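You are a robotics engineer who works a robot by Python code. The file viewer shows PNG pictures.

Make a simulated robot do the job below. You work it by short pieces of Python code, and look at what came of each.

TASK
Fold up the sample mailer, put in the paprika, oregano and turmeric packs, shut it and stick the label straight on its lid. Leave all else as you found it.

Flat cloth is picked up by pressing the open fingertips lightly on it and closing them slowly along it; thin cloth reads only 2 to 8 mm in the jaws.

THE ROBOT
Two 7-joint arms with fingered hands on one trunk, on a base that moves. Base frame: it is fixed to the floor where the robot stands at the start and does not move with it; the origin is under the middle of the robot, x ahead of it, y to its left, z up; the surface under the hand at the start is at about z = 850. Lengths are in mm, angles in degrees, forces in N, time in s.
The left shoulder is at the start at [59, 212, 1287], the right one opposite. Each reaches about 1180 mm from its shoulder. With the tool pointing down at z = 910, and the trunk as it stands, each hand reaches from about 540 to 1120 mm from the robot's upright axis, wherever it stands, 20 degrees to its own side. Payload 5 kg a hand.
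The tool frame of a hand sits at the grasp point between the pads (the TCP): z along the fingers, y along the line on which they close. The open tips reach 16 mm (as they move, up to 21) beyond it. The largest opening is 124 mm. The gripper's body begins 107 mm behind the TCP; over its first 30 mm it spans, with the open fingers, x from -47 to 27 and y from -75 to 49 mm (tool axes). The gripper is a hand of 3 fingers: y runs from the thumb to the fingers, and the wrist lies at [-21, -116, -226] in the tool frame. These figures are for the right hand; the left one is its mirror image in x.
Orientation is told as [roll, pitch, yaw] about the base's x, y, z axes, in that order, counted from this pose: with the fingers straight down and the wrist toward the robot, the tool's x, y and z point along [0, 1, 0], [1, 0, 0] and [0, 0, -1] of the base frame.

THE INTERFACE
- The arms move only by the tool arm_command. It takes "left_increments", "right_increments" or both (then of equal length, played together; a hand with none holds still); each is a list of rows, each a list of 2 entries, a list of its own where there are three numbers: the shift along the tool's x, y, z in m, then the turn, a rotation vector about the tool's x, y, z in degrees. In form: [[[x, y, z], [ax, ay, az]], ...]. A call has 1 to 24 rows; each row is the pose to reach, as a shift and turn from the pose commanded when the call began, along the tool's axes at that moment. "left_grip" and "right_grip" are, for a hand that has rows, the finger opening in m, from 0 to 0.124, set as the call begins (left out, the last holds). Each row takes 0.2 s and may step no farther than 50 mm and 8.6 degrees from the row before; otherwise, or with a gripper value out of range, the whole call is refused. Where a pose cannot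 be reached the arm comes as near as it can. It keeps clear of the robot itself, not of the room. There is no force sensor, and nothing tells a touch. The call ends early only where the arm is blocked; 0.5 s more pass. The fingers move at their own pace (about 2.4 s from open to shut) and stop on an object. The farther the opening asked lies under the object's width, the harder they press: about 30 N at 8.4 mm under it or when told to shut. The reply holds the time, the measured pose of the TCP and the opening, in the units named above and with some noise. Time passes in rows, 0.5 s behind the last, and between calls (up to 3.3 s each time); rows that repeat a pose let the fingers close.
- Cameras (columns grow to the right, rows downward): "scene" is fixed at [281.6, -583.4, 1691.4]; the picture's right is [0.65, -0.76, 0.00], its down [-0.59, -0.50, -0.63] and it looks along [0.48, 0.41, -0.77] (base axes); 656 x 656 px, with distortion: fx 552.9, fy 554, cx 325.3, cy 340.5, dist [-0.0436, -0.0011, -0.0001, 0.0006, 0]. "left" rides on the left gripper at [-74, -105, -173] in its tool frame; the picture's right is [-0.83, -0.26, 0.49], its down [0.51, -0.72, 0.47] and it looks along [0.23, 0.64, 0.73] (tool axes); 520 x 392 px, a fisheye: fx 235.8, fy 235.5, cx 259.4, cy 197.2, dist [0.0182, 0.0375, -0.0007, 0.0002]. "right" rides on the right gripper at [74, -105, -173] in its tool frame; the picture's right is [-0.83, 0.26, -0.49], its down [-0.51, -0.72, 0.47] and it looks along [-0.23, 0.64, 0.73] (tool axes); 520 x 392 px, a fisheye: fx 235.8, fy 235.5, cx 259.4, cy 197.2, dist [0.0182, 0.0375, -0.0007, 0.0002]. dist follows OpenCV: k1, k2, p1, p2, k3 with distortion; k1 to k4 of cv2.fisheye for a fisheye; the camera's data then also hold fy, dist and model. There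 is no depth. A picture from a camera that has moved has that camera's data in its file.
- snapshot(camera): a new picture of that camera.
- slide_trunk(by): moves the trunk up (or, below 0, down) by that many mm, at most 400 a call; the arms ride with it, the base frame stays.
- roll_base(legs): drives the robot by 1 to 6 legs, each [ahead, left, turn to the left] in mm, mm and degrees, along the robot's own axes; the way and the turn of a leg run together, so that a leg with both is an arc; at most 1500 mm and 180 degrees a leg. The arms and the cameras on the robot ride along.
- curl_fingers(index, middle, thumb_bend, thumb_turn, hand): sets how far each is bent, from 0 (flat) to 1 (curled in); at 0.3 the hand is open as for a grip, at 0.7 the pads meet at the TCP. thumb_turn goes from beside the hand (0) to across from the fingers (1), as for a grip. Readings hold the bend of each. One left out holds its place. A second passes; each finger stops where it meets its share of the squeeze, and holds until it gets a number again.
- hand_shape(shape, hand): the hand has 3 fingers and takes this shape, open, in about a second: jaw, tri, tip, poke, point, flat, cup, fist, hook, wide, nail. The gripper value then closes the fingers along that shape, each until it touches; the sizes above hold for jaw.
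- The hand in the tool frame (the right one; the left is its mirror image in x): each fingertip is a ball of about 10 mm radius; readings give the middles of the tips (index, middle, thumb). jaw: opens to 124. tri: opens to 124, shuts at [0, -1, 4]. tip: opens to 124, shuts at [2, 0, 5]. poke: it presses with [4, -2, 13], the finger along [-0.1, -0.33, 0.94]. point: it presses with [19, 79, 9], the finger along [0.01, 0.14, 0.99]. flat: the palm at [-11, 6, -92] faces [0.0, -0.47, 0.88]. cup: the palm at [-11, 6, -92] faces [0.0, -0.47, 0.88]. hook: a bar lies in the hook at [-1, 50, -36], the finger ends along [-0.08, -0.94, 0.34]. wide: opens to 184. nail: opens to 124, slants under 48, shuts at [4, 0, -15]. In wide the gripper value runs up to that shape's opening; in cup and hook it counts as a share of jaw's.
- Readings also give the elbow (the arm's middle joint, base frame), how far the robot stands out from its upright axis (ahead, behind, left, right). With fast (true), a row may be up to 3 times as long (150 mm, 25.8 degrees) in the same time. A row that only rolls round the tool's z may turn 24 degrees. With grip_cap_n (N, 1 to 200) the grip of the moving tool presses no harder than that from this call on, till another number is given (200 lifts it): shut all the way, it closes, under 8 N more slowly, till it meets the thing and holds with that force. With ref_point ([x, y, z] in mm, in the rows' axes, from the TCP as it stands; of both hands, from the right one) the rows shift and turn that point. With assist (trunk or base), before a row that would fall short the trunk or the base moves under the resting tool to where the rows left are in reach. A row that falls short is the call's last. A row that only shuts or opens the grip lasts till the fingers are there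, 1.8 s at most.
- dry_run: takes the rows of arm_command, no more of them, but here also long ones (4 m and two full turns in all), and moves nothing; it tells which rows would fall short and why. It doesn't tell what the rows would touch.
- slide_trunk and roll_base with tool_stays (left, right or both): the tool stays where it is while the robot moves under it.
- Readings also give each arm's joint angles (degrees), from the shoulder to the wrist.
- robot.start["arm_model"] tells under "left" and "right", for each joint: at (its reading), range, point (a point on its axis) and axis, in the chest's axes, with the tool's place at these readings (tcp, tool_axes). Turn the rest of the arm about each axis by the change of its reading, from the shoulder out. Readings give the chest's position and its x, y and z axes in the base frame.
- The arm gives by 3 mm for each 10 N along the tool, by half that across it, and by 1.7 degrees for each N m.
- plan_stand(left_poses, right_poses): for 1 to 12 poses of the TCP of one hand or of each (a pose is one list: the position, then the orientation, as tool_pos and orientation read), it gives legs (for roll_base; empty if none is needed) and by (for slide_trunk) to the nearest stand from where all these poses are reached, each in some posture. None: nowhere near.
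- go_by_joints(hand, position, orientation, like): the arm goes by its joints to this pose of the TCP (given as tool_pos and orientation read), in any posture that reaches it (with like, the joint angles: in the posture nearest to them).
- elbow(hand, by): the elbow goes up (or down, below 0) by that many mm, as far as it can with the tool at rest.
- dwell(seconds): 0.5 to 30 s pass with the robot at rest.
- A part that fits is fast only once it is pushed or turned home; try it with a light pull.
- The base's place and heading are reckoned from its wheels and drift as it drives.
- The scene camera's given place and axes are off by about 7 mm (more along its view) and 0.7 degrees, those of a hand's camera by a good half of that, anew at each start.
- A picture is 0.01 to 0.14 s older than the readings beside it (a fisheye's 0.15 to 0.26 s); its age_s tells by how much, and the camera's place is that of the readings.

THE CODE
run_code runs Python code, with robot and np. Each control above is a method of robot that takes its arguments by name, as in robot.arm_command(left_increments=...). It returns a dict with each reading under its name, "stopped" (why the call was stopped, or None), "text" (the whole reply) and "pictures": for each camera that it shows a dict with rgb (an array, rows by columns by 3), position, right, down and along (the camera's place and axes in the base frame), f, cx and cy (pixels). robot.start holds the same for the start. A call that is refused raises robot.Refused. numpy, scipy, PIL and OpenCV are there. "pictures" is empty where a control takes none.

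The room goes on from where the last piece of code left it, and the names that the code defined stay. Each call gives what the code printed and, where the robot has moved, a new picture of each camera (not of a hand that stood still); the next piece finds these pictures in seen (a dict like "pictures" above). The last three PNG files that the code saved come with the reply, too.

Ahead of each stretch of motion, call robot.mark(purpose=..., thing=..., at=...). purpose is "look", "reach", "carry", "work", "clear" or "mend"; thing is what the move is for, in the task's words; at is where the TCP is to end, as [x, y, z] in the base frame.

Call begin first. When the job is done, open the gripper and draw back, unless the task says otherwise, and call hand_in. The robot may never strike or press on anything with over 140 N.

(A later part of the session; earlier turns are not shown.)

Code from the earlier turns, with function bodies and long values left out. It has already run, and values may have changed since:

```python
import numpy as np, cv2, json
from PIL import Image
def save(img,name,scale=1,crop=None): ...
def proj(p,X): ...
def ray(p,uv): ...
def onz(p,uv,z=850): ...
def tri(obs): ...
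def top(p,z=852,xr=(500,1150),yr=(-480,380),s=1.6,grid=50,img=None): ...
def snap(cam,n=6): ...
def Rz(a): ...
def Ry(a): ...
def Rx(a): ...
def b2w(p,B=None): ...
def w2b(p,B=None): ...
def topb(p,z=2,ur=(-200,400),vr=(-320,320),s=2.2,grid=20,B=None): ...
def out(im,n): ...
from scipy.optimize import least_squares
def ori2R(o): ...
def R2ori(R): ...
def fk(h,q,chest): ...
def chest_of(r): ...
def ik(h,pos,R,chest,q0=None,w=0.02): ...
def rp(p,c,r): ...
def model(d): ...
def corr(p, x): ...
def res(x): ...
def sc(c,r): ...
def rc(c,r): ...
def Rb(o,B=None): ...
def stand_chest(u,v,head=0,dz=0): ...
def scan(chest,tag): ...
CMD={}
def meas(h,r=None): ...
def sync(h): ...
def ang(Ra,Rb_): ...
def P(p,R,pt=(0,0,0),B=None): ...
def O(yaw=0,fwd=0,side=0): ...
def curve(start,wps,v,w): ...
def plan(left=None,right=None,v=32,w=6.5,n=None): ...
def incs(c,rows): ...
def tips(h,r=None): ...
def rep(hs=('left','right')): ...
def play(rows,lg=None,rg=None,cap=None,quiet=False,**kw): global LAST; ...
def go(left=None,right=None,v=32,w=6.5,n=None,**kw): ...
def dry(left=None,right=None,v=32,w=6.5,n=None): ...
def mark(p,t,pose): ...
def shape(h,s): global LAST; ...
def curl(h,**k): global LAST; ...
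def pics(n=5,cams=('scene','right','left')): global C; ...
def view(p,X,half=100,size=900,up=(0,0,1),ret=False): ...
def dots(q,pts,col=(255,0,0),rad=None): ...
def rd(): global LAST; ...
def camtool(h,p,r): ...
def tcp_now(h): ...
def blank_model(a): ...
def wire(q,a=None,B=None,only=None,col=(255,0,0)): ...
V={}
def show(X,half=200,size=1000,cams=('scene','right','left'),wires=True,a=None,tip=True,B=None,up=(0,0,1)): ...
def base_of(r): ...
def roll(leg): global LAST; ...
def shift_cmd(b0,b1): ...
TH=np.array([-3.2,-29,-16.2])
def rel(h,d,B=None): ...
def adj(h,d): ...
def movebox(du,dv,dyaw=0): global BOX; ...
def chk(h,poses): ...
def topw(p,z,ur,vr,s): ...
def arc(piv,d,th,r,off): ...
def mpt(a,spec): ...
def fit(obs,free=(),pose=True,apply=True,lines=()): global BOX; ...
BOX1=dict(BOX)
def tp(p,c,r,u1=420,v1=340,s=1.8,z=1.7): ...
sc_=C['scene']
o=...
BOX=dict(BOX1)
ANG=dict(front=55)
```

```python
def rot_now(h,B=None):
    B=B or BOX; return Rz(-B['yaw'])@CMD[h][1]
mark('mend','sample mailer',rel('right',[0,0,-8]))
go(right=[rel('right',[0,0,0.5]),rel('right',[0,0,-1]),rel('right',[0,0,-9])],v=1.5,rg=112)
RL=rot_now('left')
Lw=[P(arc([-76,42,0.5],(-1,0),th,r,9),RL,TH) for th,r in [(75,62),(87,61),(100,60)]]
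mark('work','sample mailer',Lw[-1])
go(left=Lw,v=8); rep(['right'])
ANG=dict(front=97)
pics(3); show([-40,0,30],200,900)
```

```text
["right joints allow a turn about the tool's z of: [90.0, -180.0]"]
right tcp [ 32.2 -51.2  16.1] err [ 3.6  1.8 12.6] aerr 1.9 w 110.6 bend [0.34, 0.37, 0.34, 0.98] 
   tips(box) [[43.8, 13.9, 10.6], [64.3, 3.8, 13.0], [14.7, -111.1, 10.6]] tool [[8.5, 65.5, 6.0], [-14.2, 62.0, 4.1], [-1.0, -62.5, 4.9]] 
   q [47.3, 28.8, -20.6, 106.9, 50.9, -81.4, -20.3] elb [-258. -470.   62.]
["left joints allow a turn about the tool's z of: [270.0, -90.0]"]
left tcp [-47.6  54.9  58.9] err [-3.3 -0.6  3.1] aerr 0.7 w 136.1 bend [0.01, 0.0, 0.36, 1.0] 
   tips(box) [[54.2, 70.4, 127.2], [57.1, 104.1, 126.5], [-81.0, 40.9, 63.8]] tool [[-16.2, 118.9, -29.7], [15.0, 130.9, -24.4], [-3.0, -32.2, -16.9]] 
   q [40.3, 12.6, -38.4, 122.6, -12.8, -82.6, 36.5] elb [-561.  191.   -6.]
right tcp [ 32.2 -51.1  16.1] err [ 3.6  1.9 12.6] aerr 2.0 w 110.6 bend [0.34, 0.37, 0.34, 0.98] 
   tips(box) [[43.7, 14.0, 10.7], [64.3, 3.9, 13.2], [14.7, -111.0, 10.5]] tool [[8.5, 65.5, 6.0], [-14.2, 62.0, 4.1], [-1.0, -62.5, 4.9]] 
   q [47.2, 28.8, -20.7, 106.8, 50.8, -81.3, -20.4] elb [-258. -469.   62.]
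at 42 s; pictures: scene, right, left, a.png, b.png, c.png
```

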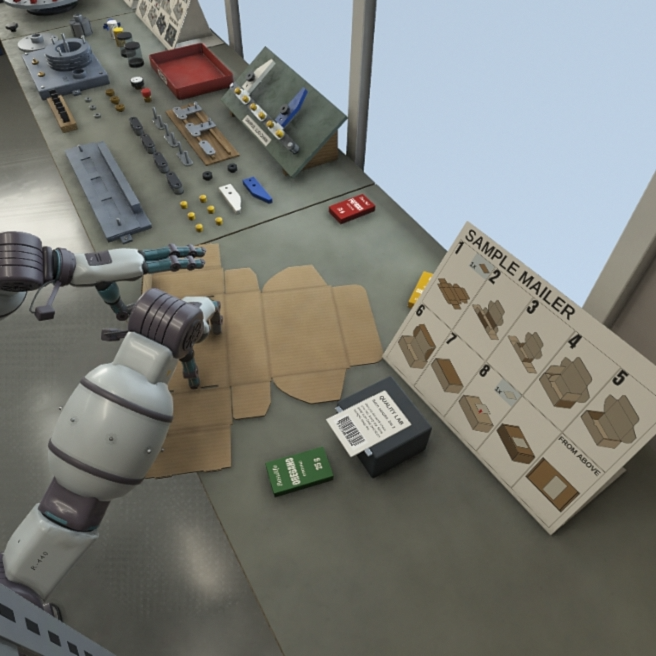

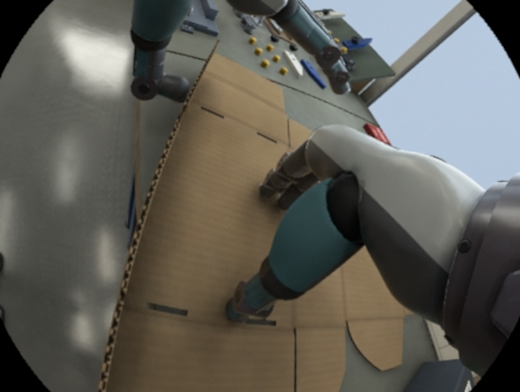

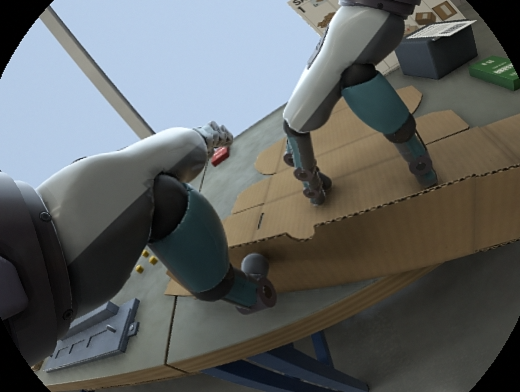

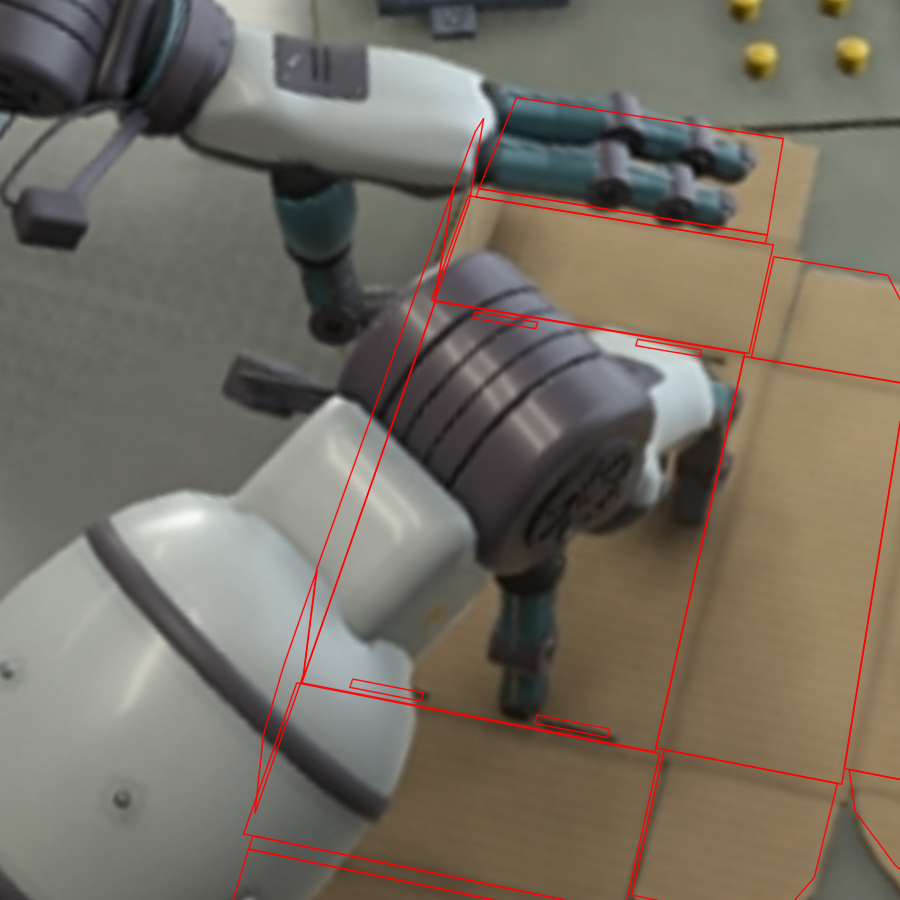

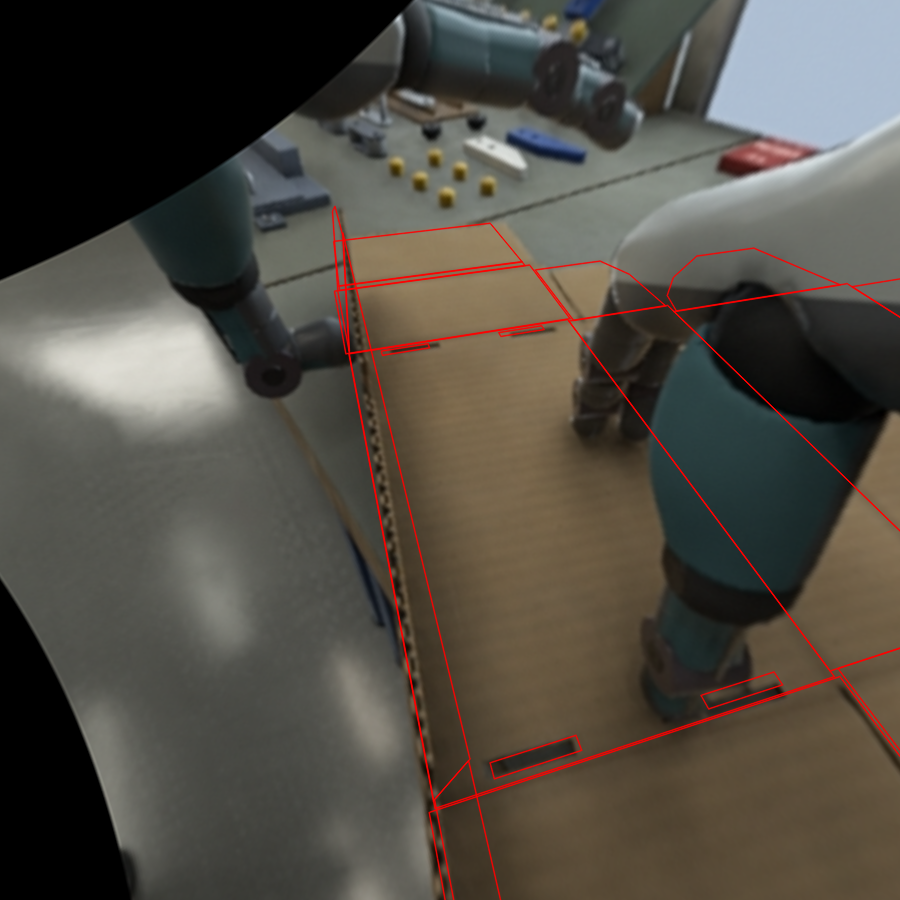

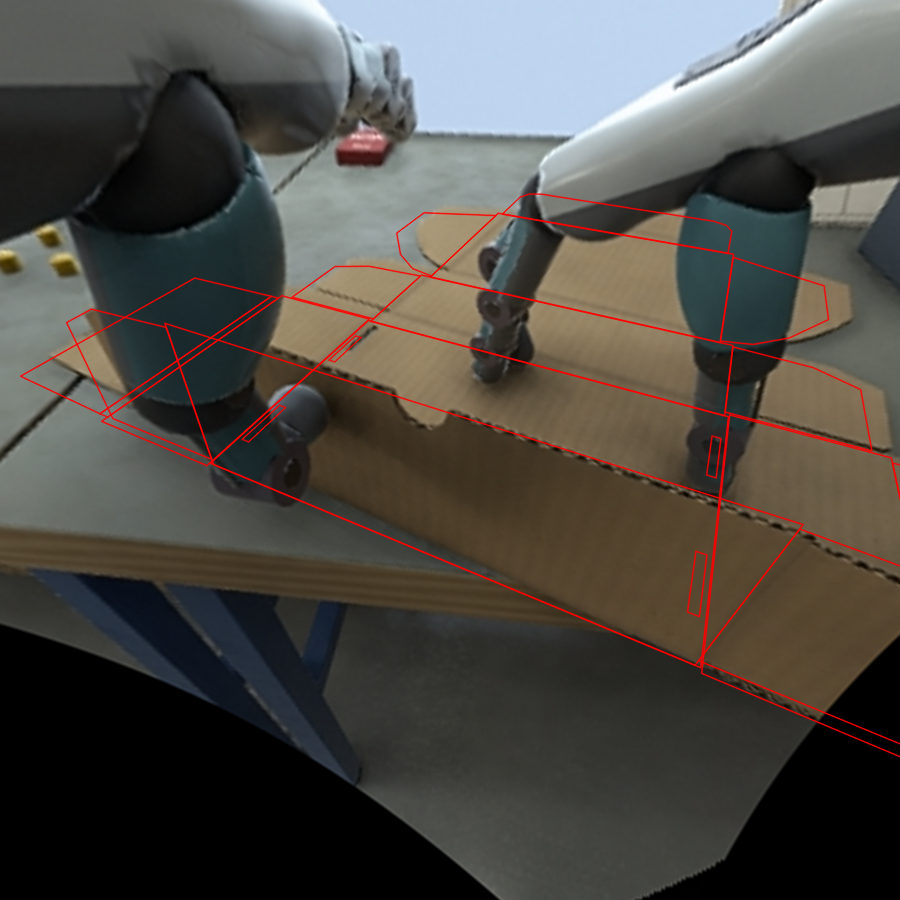

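```python
out(topb(C['scene'],z=1.7,ur=(-180,420),vr=(-340,340),s=1.8),'a.png')
```

```text
at 42 s; pictures: a.png
```

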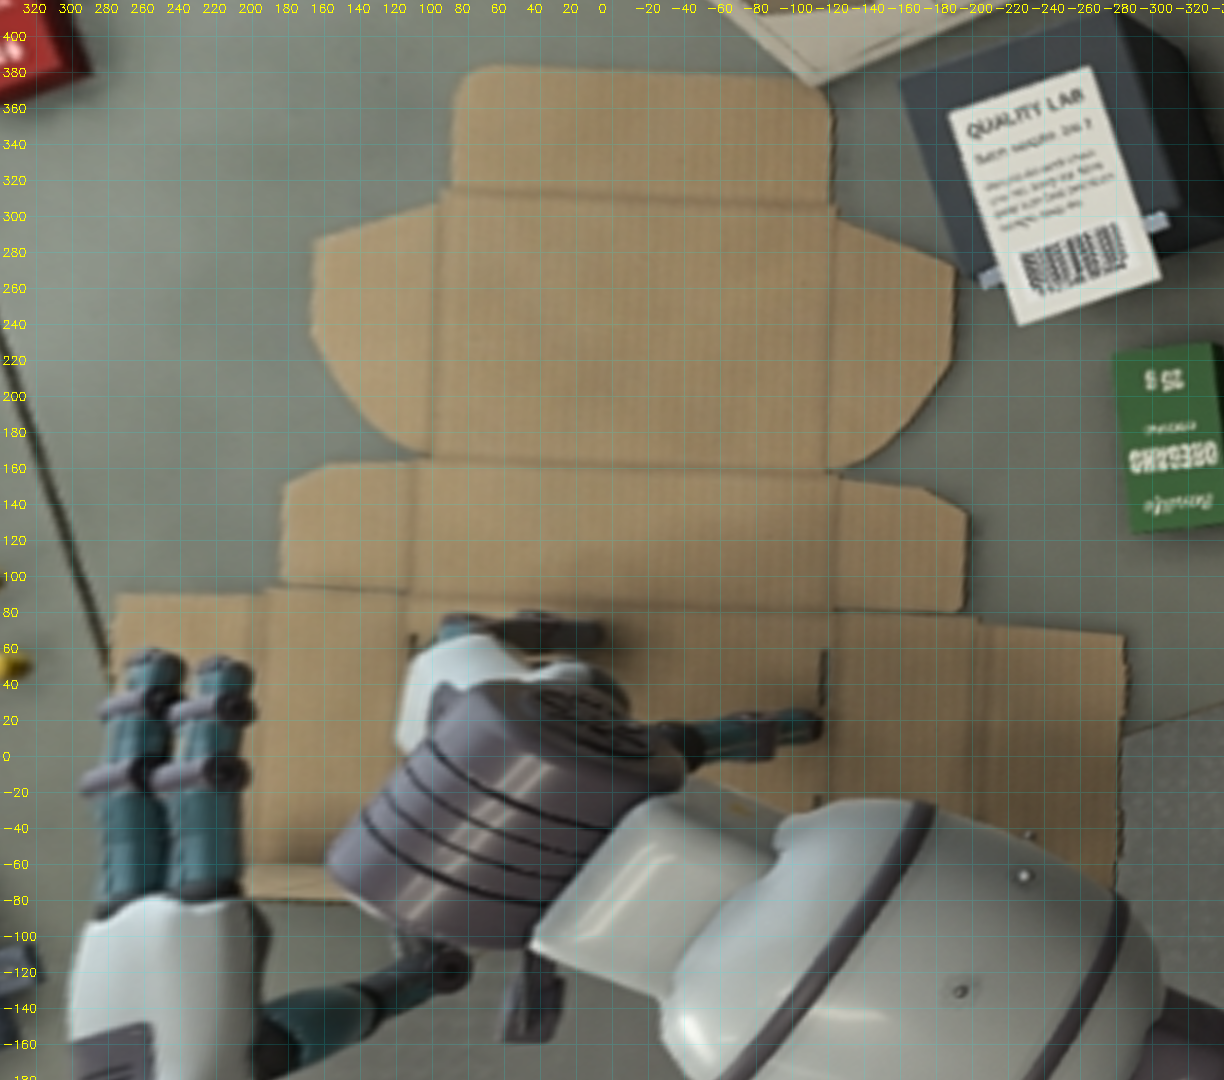

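```python
sc_=C['scene']
o=[tp(sc_,314,240)+(('dL',4),),tp(sc_,955,267)+(('dR',4),),tp(sc_,1124,636)+(('iR',1),),tp(sc_,115,595)+(('iL',2),)]
fit(o)
fit([],free=('front',),pose=False,lines=[(V['right'],(398,580),('front',1),('front',2)),(V['left'],(600,463),('front',1),('front',2))])
def track(p0,p1,ur=(90,380),vr=(-200,200)):
    a=topb(p0,1.7,ur,vr,1.5,0).astype(np.float32); b=topb(p1,1.7,ur,vr,1.5,0).astype(np.float32)
    f=lambda im:cv2.GaussianBlur(im[...,0]-im[...,2],(0,0),3)
    M=np.eye(2,3,dtype=np.float32); cc,M=cv2.findTransformECC(f(a),f(b),M,cv2.MOTION_EUCLIDEAN,(3,200,1e-6))
    c=np.array([vr[1]*1.5,ur[1]*1.5,1]); d=(M@c-c[:2])/1.5
    return round(cc,3),np.round([-d[1],-d[0],-np.degrees(np.arctan2(M[1,0],M[0,0]))],1)
RL=rot_now('left'); print(w2b(CMD['left'][0]+CMD['left'][1]@TH))
Lw=[P(arc([-76,36,0.5],(-1,0),th,r,6),RL,TH) for th,r in [(98,62),(108,62)]]
go(left=Lw,v=7)
pics(3); print(track(sc_,C['scene']))
```

```text
move [ 7.1 -1.3 -2.3] {} res [1.5 1.2 1.1 1.4] []
move [ 0.  0. -0.] {'front': np.float64(90.2)} res [] [ 1.5 -2.1]
[-83.208839    39.90937713  61.15129878]
["left joints allow a turn about the tool's z of: [270.0, -90.0]"]
left tcp [-34.5  51.3  59.6] err [-1.5  0.7  3.6] aerr 0.9 w 136.2 bend [0.01, 0.0, 0.36, 1.0] 
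   tips(box) [[66.7, 70.7, 127.9], [68.3, 104.5, 127.2], [-67.9, 37.5, 64.0]] tool [[-16.2, 118.9, -29.7], [15.0, 130.9, -24.4], [-1.5, -32.5, -16.4]] 
   q [44.4, 13.6, -41.3, 119.7, -11.4, -82.8, 40.0] elb [-551.  188.   10.]
(1.0, array([ 0.,  0., -0.]))
at 43 s; pictures: scene, left
```

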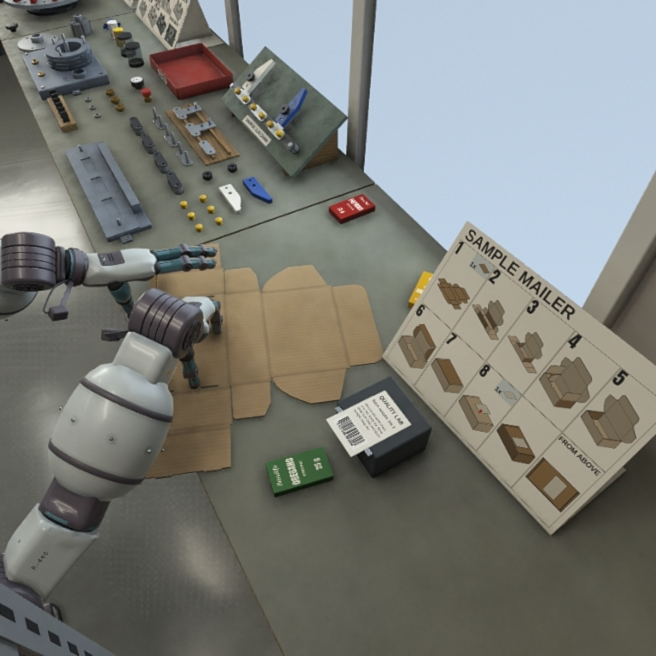

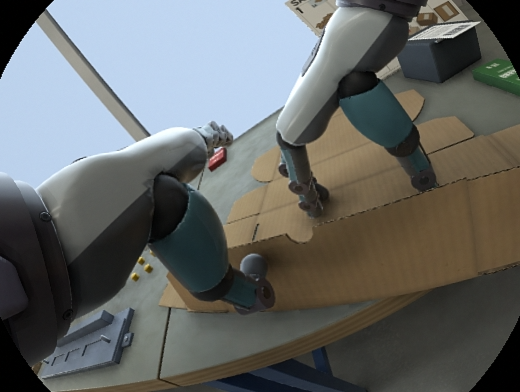

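```python
go(left=[P(arc([-76,36,0.5],(-1,0),th,62,6),RL,TH) for th in (116,124)],v=7)
pics(3); print(track(sc_,C['scene']))
ANG=dict(front=124); show([-50,0,50],150,800,cams=('right','left'))
```

```text
["left joints allow a turn about the tool's z of: [260.0, -90.0]"]
left tcp [-18.7  50.8  54.9] err [-1.9  0.1  4.9] aerr 0.9 w 136.6 bend [0.01, 0.0, 0.36, 1.0] 
   tips(box) [[82.6, 70.1, 123.0], [84.2, 103.9, 122.3], [-52.2, 36.9, 59.3]] tool [[-16.2, 118.9, -29.7], [15.0, 130.9, -24.4], [-1.5, -32.5, -16.4]] 
   q [45.2, 12.7, -41.3, 117.1, -11.3, -81.4, 40.0] elb [-540.  182.   12.]
(1.0, array([0., 0., 0.]))
at 44 s; pictures: scene, left, a.png, b.png
```

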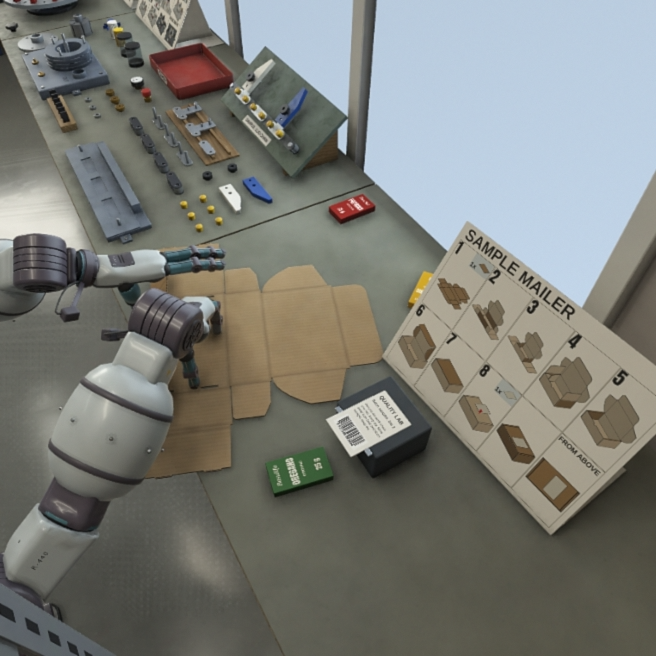

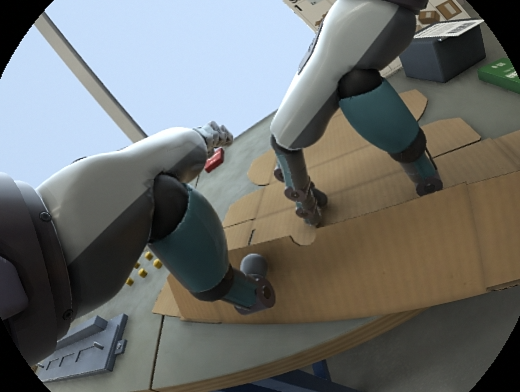

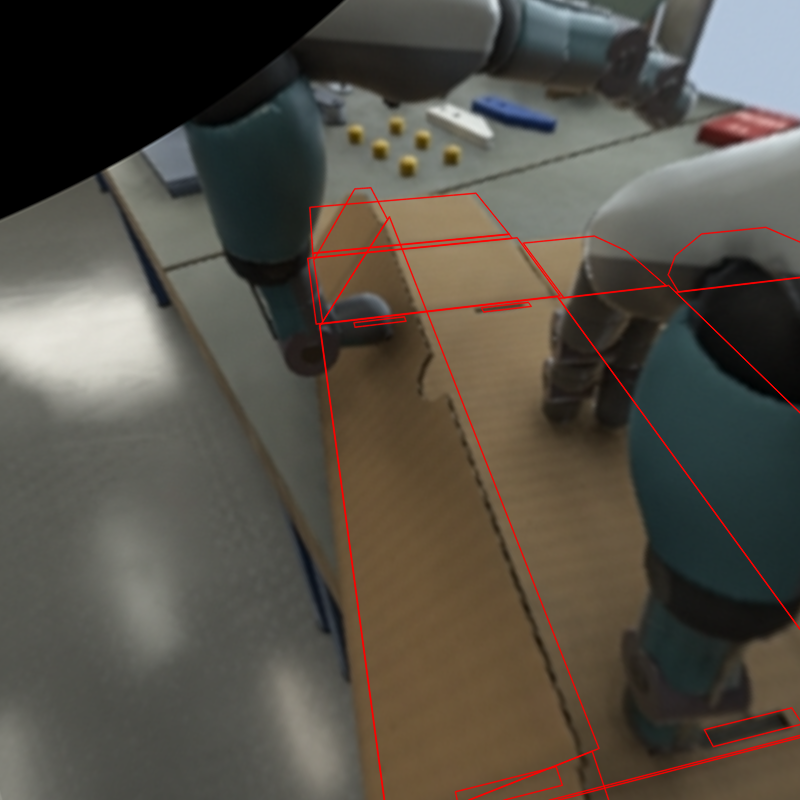

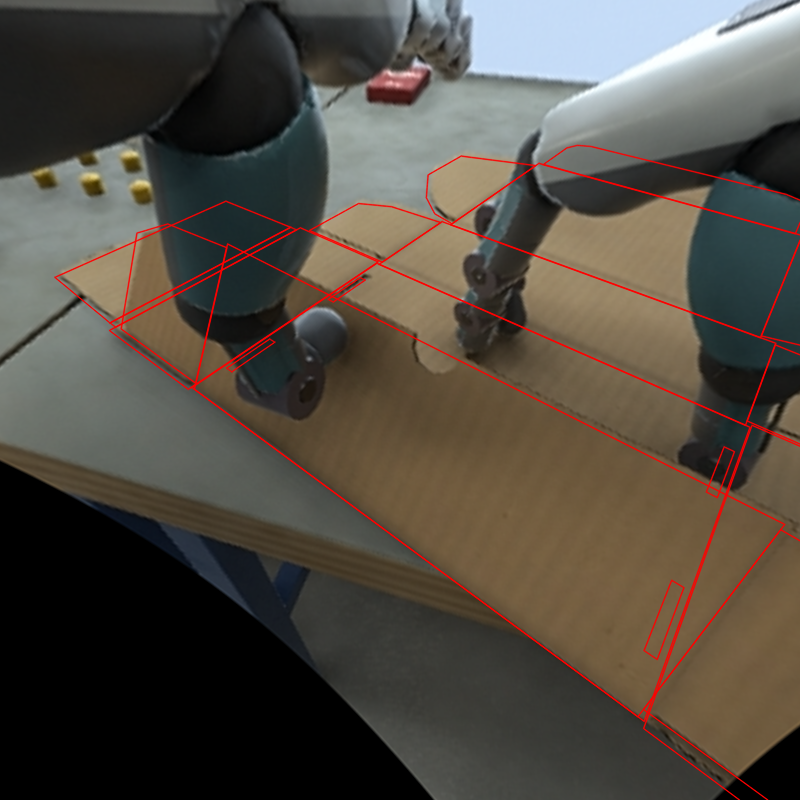

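```python
Lw=[P(arc([-76,36,0.5],(-1,0),th,62,12),RL,TH) for th in (108,90,70)]
mark('clear','sample mailer',Lw[-1])
go(left=Lw,v=16)
pics(3)
ANG=dict(front=90); show([-50,0,50],150,800,cams=('right','left'))
```

```text
["left joints allow a turn about the tool's z of: [290.0, -90.0]"]
left tcp [-80.1  52.3  52.5] err [-1.1  1.7  3.1] aerr 0.7 w 133.6 bend [0.01, 0.0, 0.36, 1.0] 
   tips(box) [[21.0, 72.0, 120.8], [22.5, 105.8, 120.1], [-109.2, 39.0, 57.7]] tool [[-16.2, 118.9, -29.7], [15.0, 130.9, -24.4], [-2.4, -28.2, -15.8]] 
   q [40.2, 16.3, -41.5, 125.3, -12.7, -83.7, 40.6] elb [-588.  199.    2.]
at 46 s; pictures: scene, left, a.png, b.png
```

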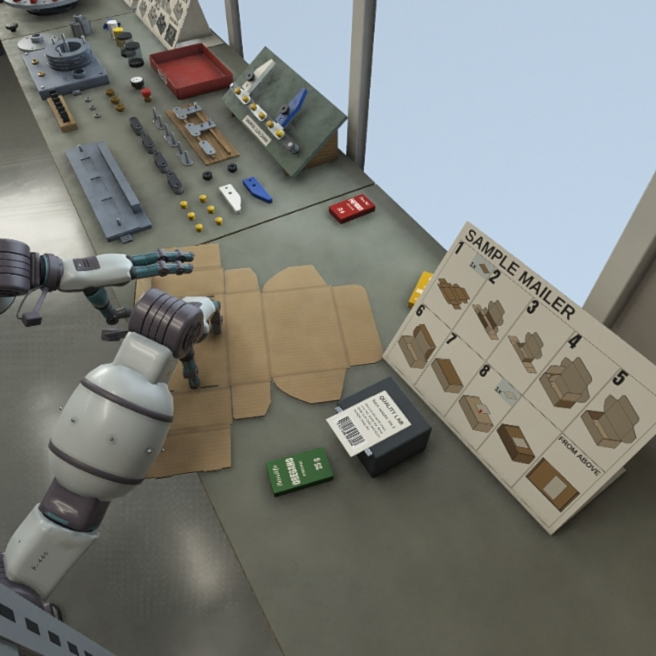

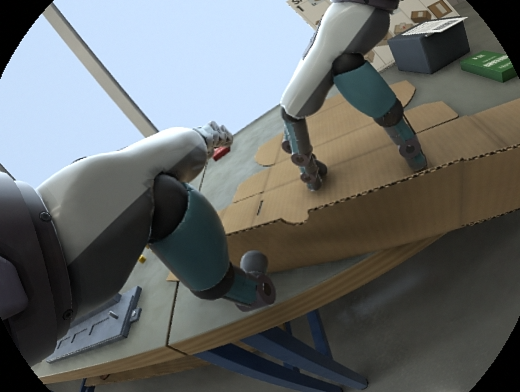

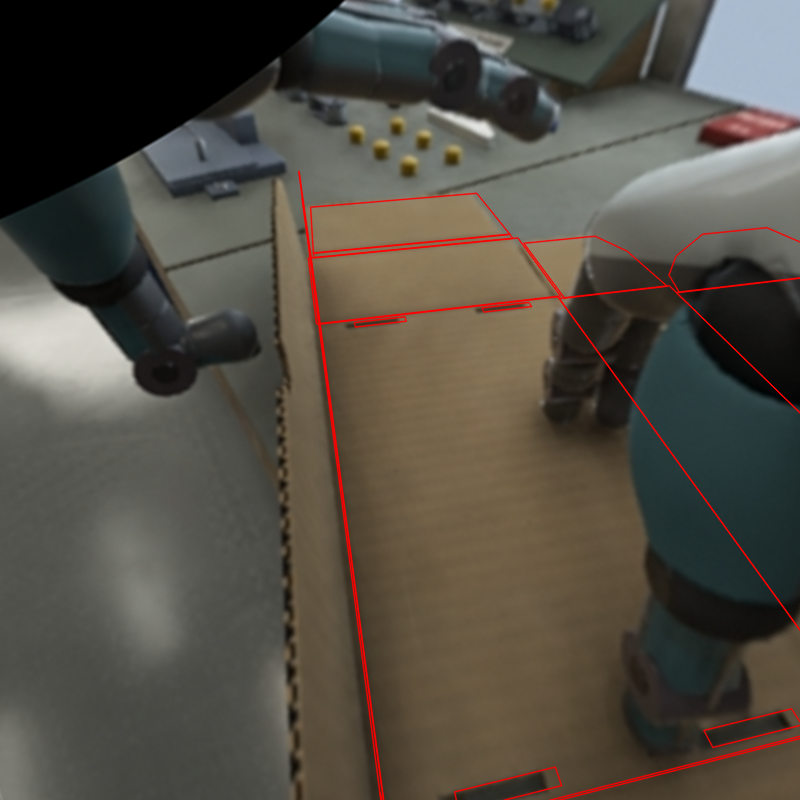

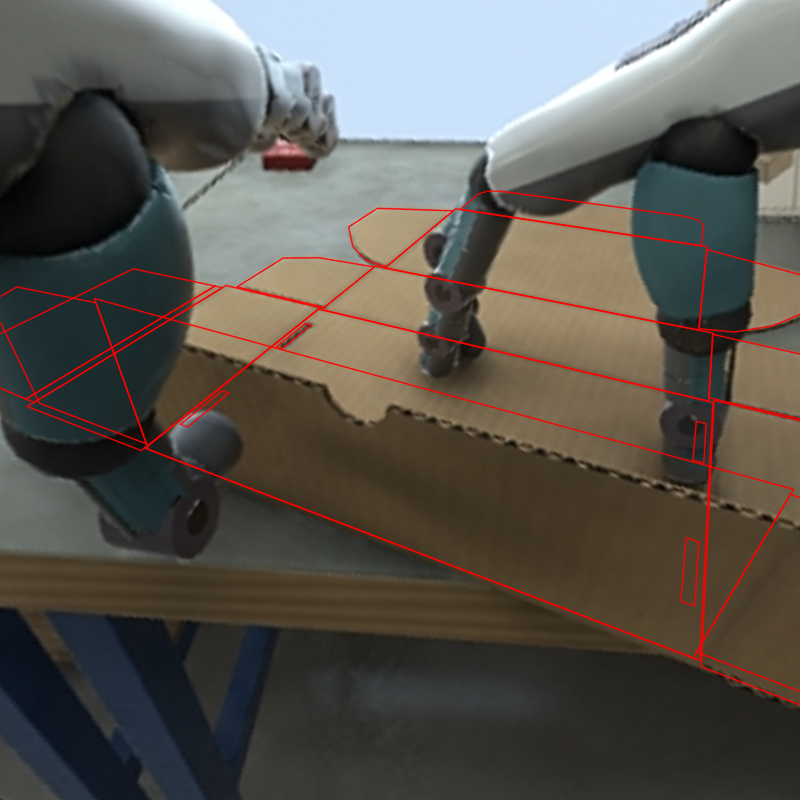

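```python
fit([],free=('front',),pose=False,lines=[(V['right'],(287,600),('front',1),('front',2)),(V['left'],(560,455),('front',1),('front',2))])
rd(); pics(3); show([-50,0,50],150,800,cams=('right','left'))
```

```text
move [-0.  0. -0.] {'front': np.float64(80.3)} res [] [ 1.2 -1.5]
left tcp [-80.2  52.3  52.5] err [-1.2  1.6  3.1] aerr 0.7 w 133.6 bend [0.01, 0.0, 0.36, 1.0] 
   tips(box) [[20.9, 72.0, 120.8], [22.4, 105.8, 120.1], [-109.3, 39.0, 57.7]] tool [[-16.2, 118.9, -29.7], [15.0, 130.9, -24.4], [-2.4, -28.2, -15.8]] 
   q [40.2, 16.3, -41.5, 125.3, -12.7, -83.7, 40.6] elb [-588.  199.    2.]
right tcp [ 27.3 -48.6  16.1] err [ 3.6  2.2 12.6] aerr 1.9 w 110.6 bend [0.34, 0.37, 0.34, 0.98] 
   tips(box) [[36.2, 16.9, 10.7], [57.6, 7.8, 13.5], [11.8, -109.4, 10.1]] tool [[8.5, 65.5, 6.0], [-14.6, 62.3, 3.8], [-0.6, -62.8, 5.3]] 
   q [47.3, 28.8, -20.6, 106.9, 50.9, -81.4, -20.4] elb [-247. -480.   65.]
at 47 s; pictures: scene, a.png, b.png
```

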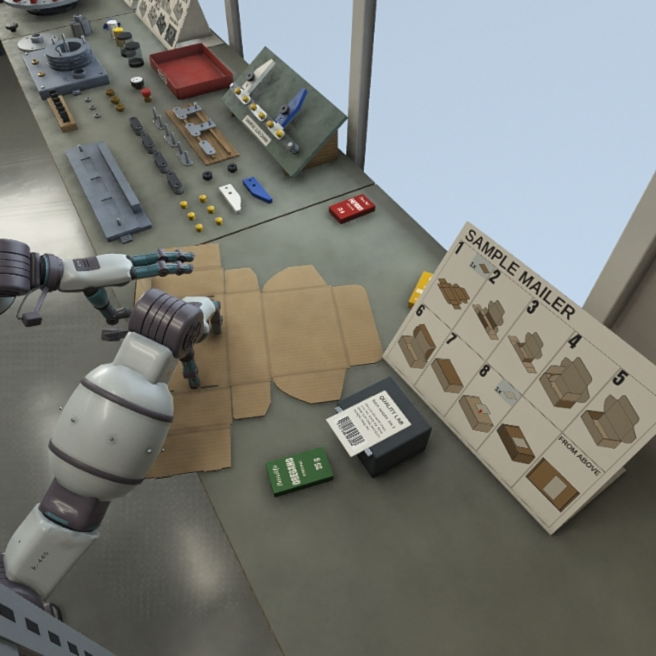

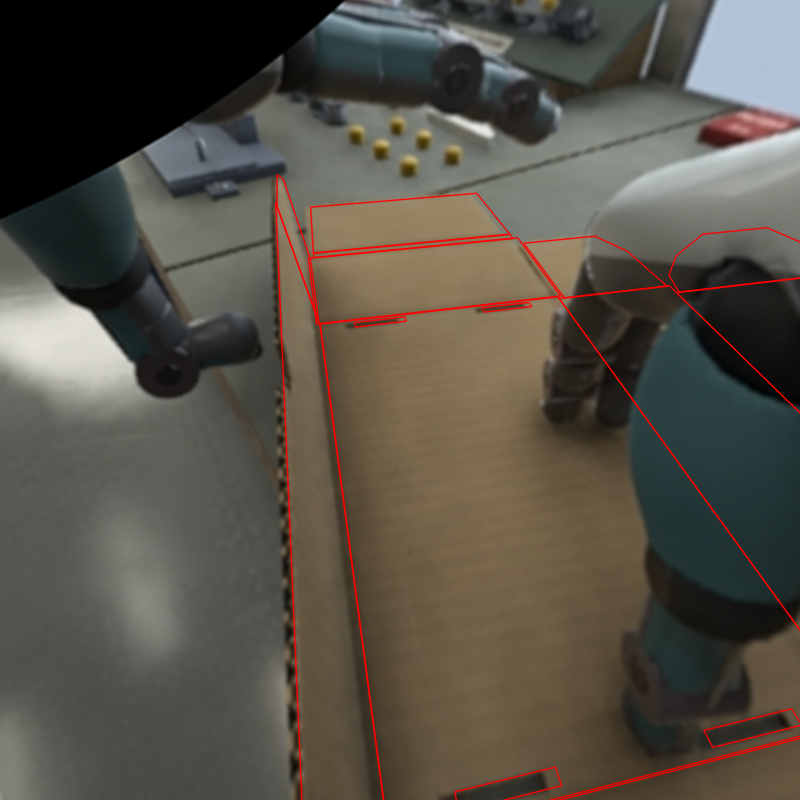

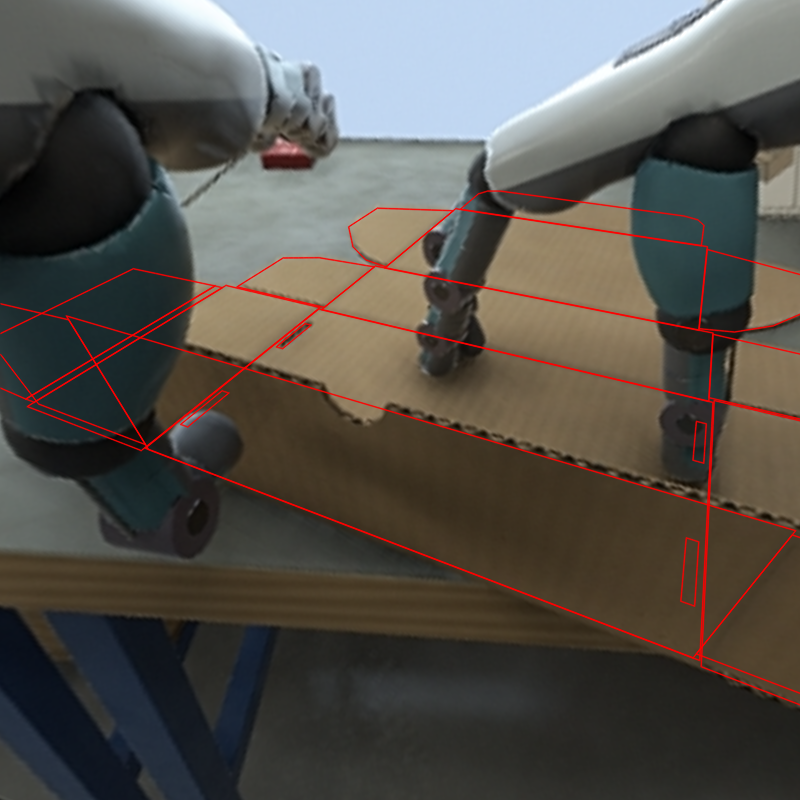

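```python
Lw=[P(arc([-76,36,0.5],(-1,0),th,61,6),RL,TH) for th in (88,105,120,135)]
mark('work','sample mailer',Lw[-1])
go(left=Lw,v=13)
pics(2); ANG=dict(front=133); show([-50,0,50],150,700,cams=('right','left')); 
import shutil; shutil.copy('a.png','c.png')
Lw=[P(arc([-76,36,0.5],(-1,0),th,62,12),RL,TH) for th in (118,98,78)]
mark('clear','sample mailer',Lw[-1])
go(left=Lw,v=18)
pics(3); print(track(sc_,C['scene']))
ANG=dict(front=90); show([-50,0,50],150,700,cams=('right','left'))
Image.open('c.png').save('c.png')
```

```text
["left joints allow a turn about the tool's z of: [260.0, -90.0]"]
left tcp [-11.   50.3  46.6] err [-3.4 -0.4  4. ] aerr 0.9 w 137.5 bend [0.01, 0.0, 0.36, 1.0] 
   tips(box) [[90.3, 69.6, 114.7], [91.9, 103.4, 114.0], [-45.7, 37.3, 50.4]] tool [[-16.2, 118.9, -29.7], [15.0, 130.9, -24.4], [-0.3, -33.6, -16.1]] 
   q [45.4, 12.3, -41.4, 115.3, -11.4, -80.1, 40.2] elb [-540.  181.   12.]
["left joints allow a turn about the tool's z of: [290.0, -90.0]"]
left tcp [-73.7  51.1  56.1] err [-2.5  0.5  2.8] aerr 0.6 w 133.7 bend [0.01, 0.0, 0.36, 1.0] 
   tips(box) [[27.2, 70.9, 124.8], [28.6, 104.8, 124.0], [-103.4, 37.2, 61.5]] tool [[-16.2, 118.9, -29.7], [15.0, 130.9, -24.4], [-2.7, -28.9, -16.3]] 
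   q [40.9, 15.9, -41.4, 124.7, -12.6, -83.8, 40.4] elb [-584.  192.    0.]
(1.0, array([ 0.1,  0. , -0. ]))
at 49 s; pictures: scene, left, a.png, b.png, c.png
```

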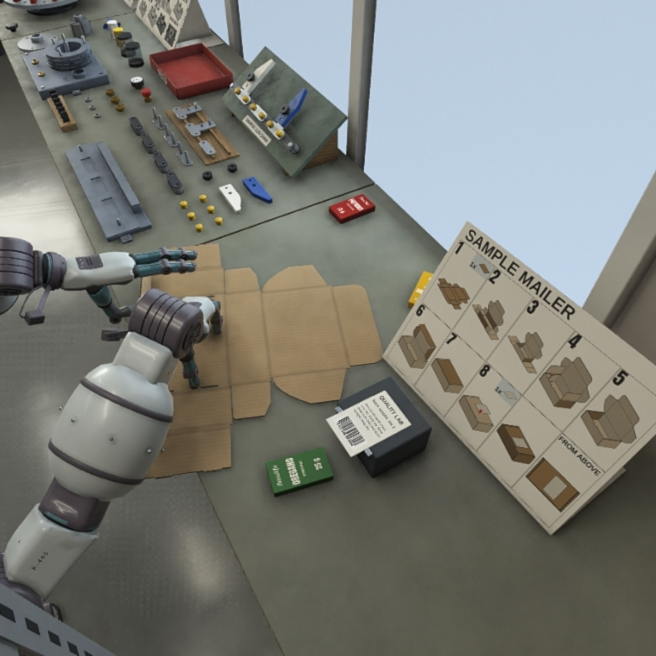

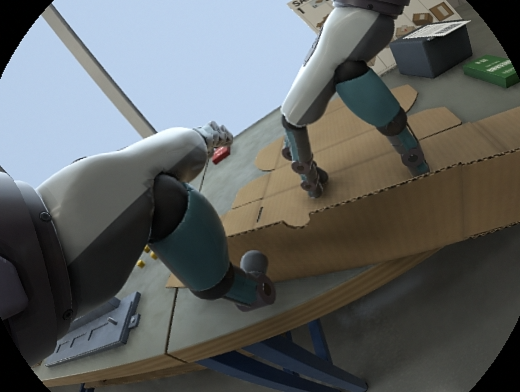

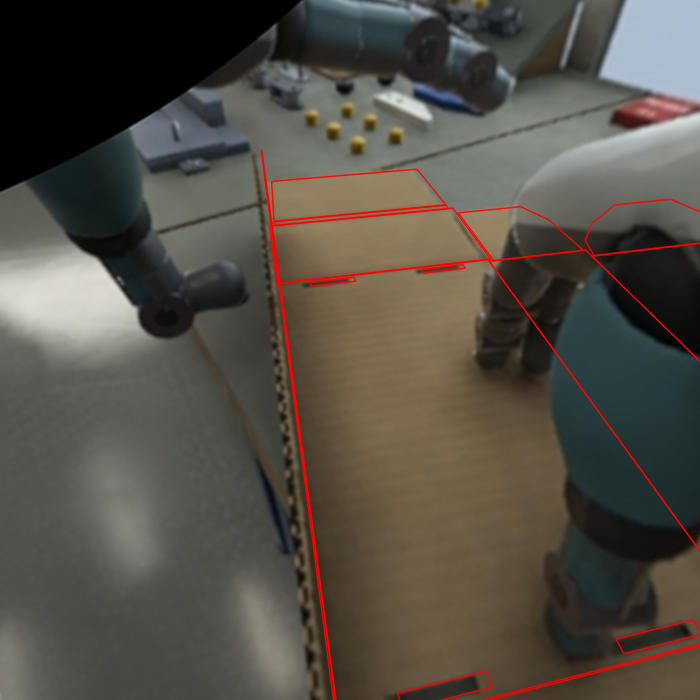

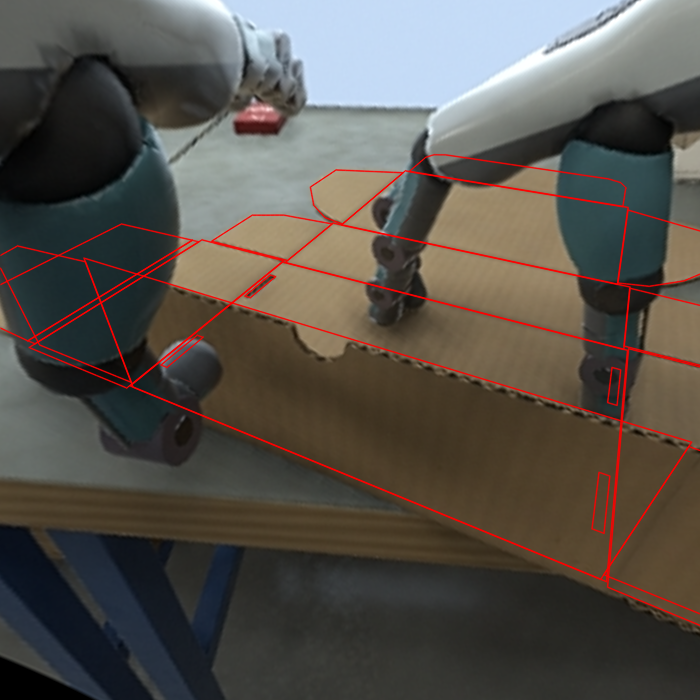

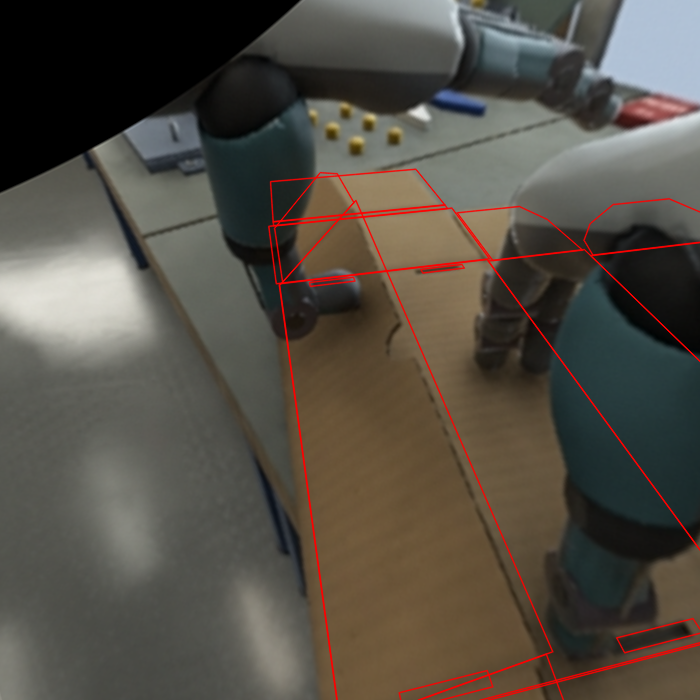

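```python
ANG=dict(front=88.5)
def handview(p,h,x,yr=(-160,150),zr=(-260,40),s=3,r=None):
    pos,R=meas(h,r)
    ys=np.arange(yr[0],yr[1],1/s); zs=np.arange(zr[0],zr[1],1/s); Y,Z=np.meshgrid(ys,zs)
    X=np.stack([np.full_like(Y,x),Y,Z],-1)@R.T+pos
    uv=proj(p,X).astype(np.float32); im=cv2.remap(p['rgb'],uv[...,0],uv[...,1],cv2.INTER_CUBIC).copy(); ov=im.copy()
    for y in range(yr[0],yr[1],20): c=int((y-yr[0])*s); cv2.line(ov,(c,0),(c,im.shape[0]),(0,255,255),1)
    for z in range(zr[0],zr[1],20): c=int((z-zr[0])*s); cv2.line(ov,(0,c),(im.shape[1],c),(0,255,255),1)
    im=cv2.addWeighted(im,.8,ov,.2,0)
    for y in range(yr[0],yr[1],20): cv2.putText(im,str(y),(int((y-yr[0])*s)-12,12),0,.4,(255,255,0),1)
    for z in range(zr[0],zr[1],20): cv2.putText(im,str(z),(0,int((z-zr[0])*s)+4),0,.4,(255,255,0),1)
    return im
out(handview(C['right'],'left',-14),'a.png'); out(handview(C['scene'],'left',-10),'b.png'); out(handview(C['left'],'right',8),'c.png')
```

```text
at 49 s; pictures: a.png, b.png, c.png
```

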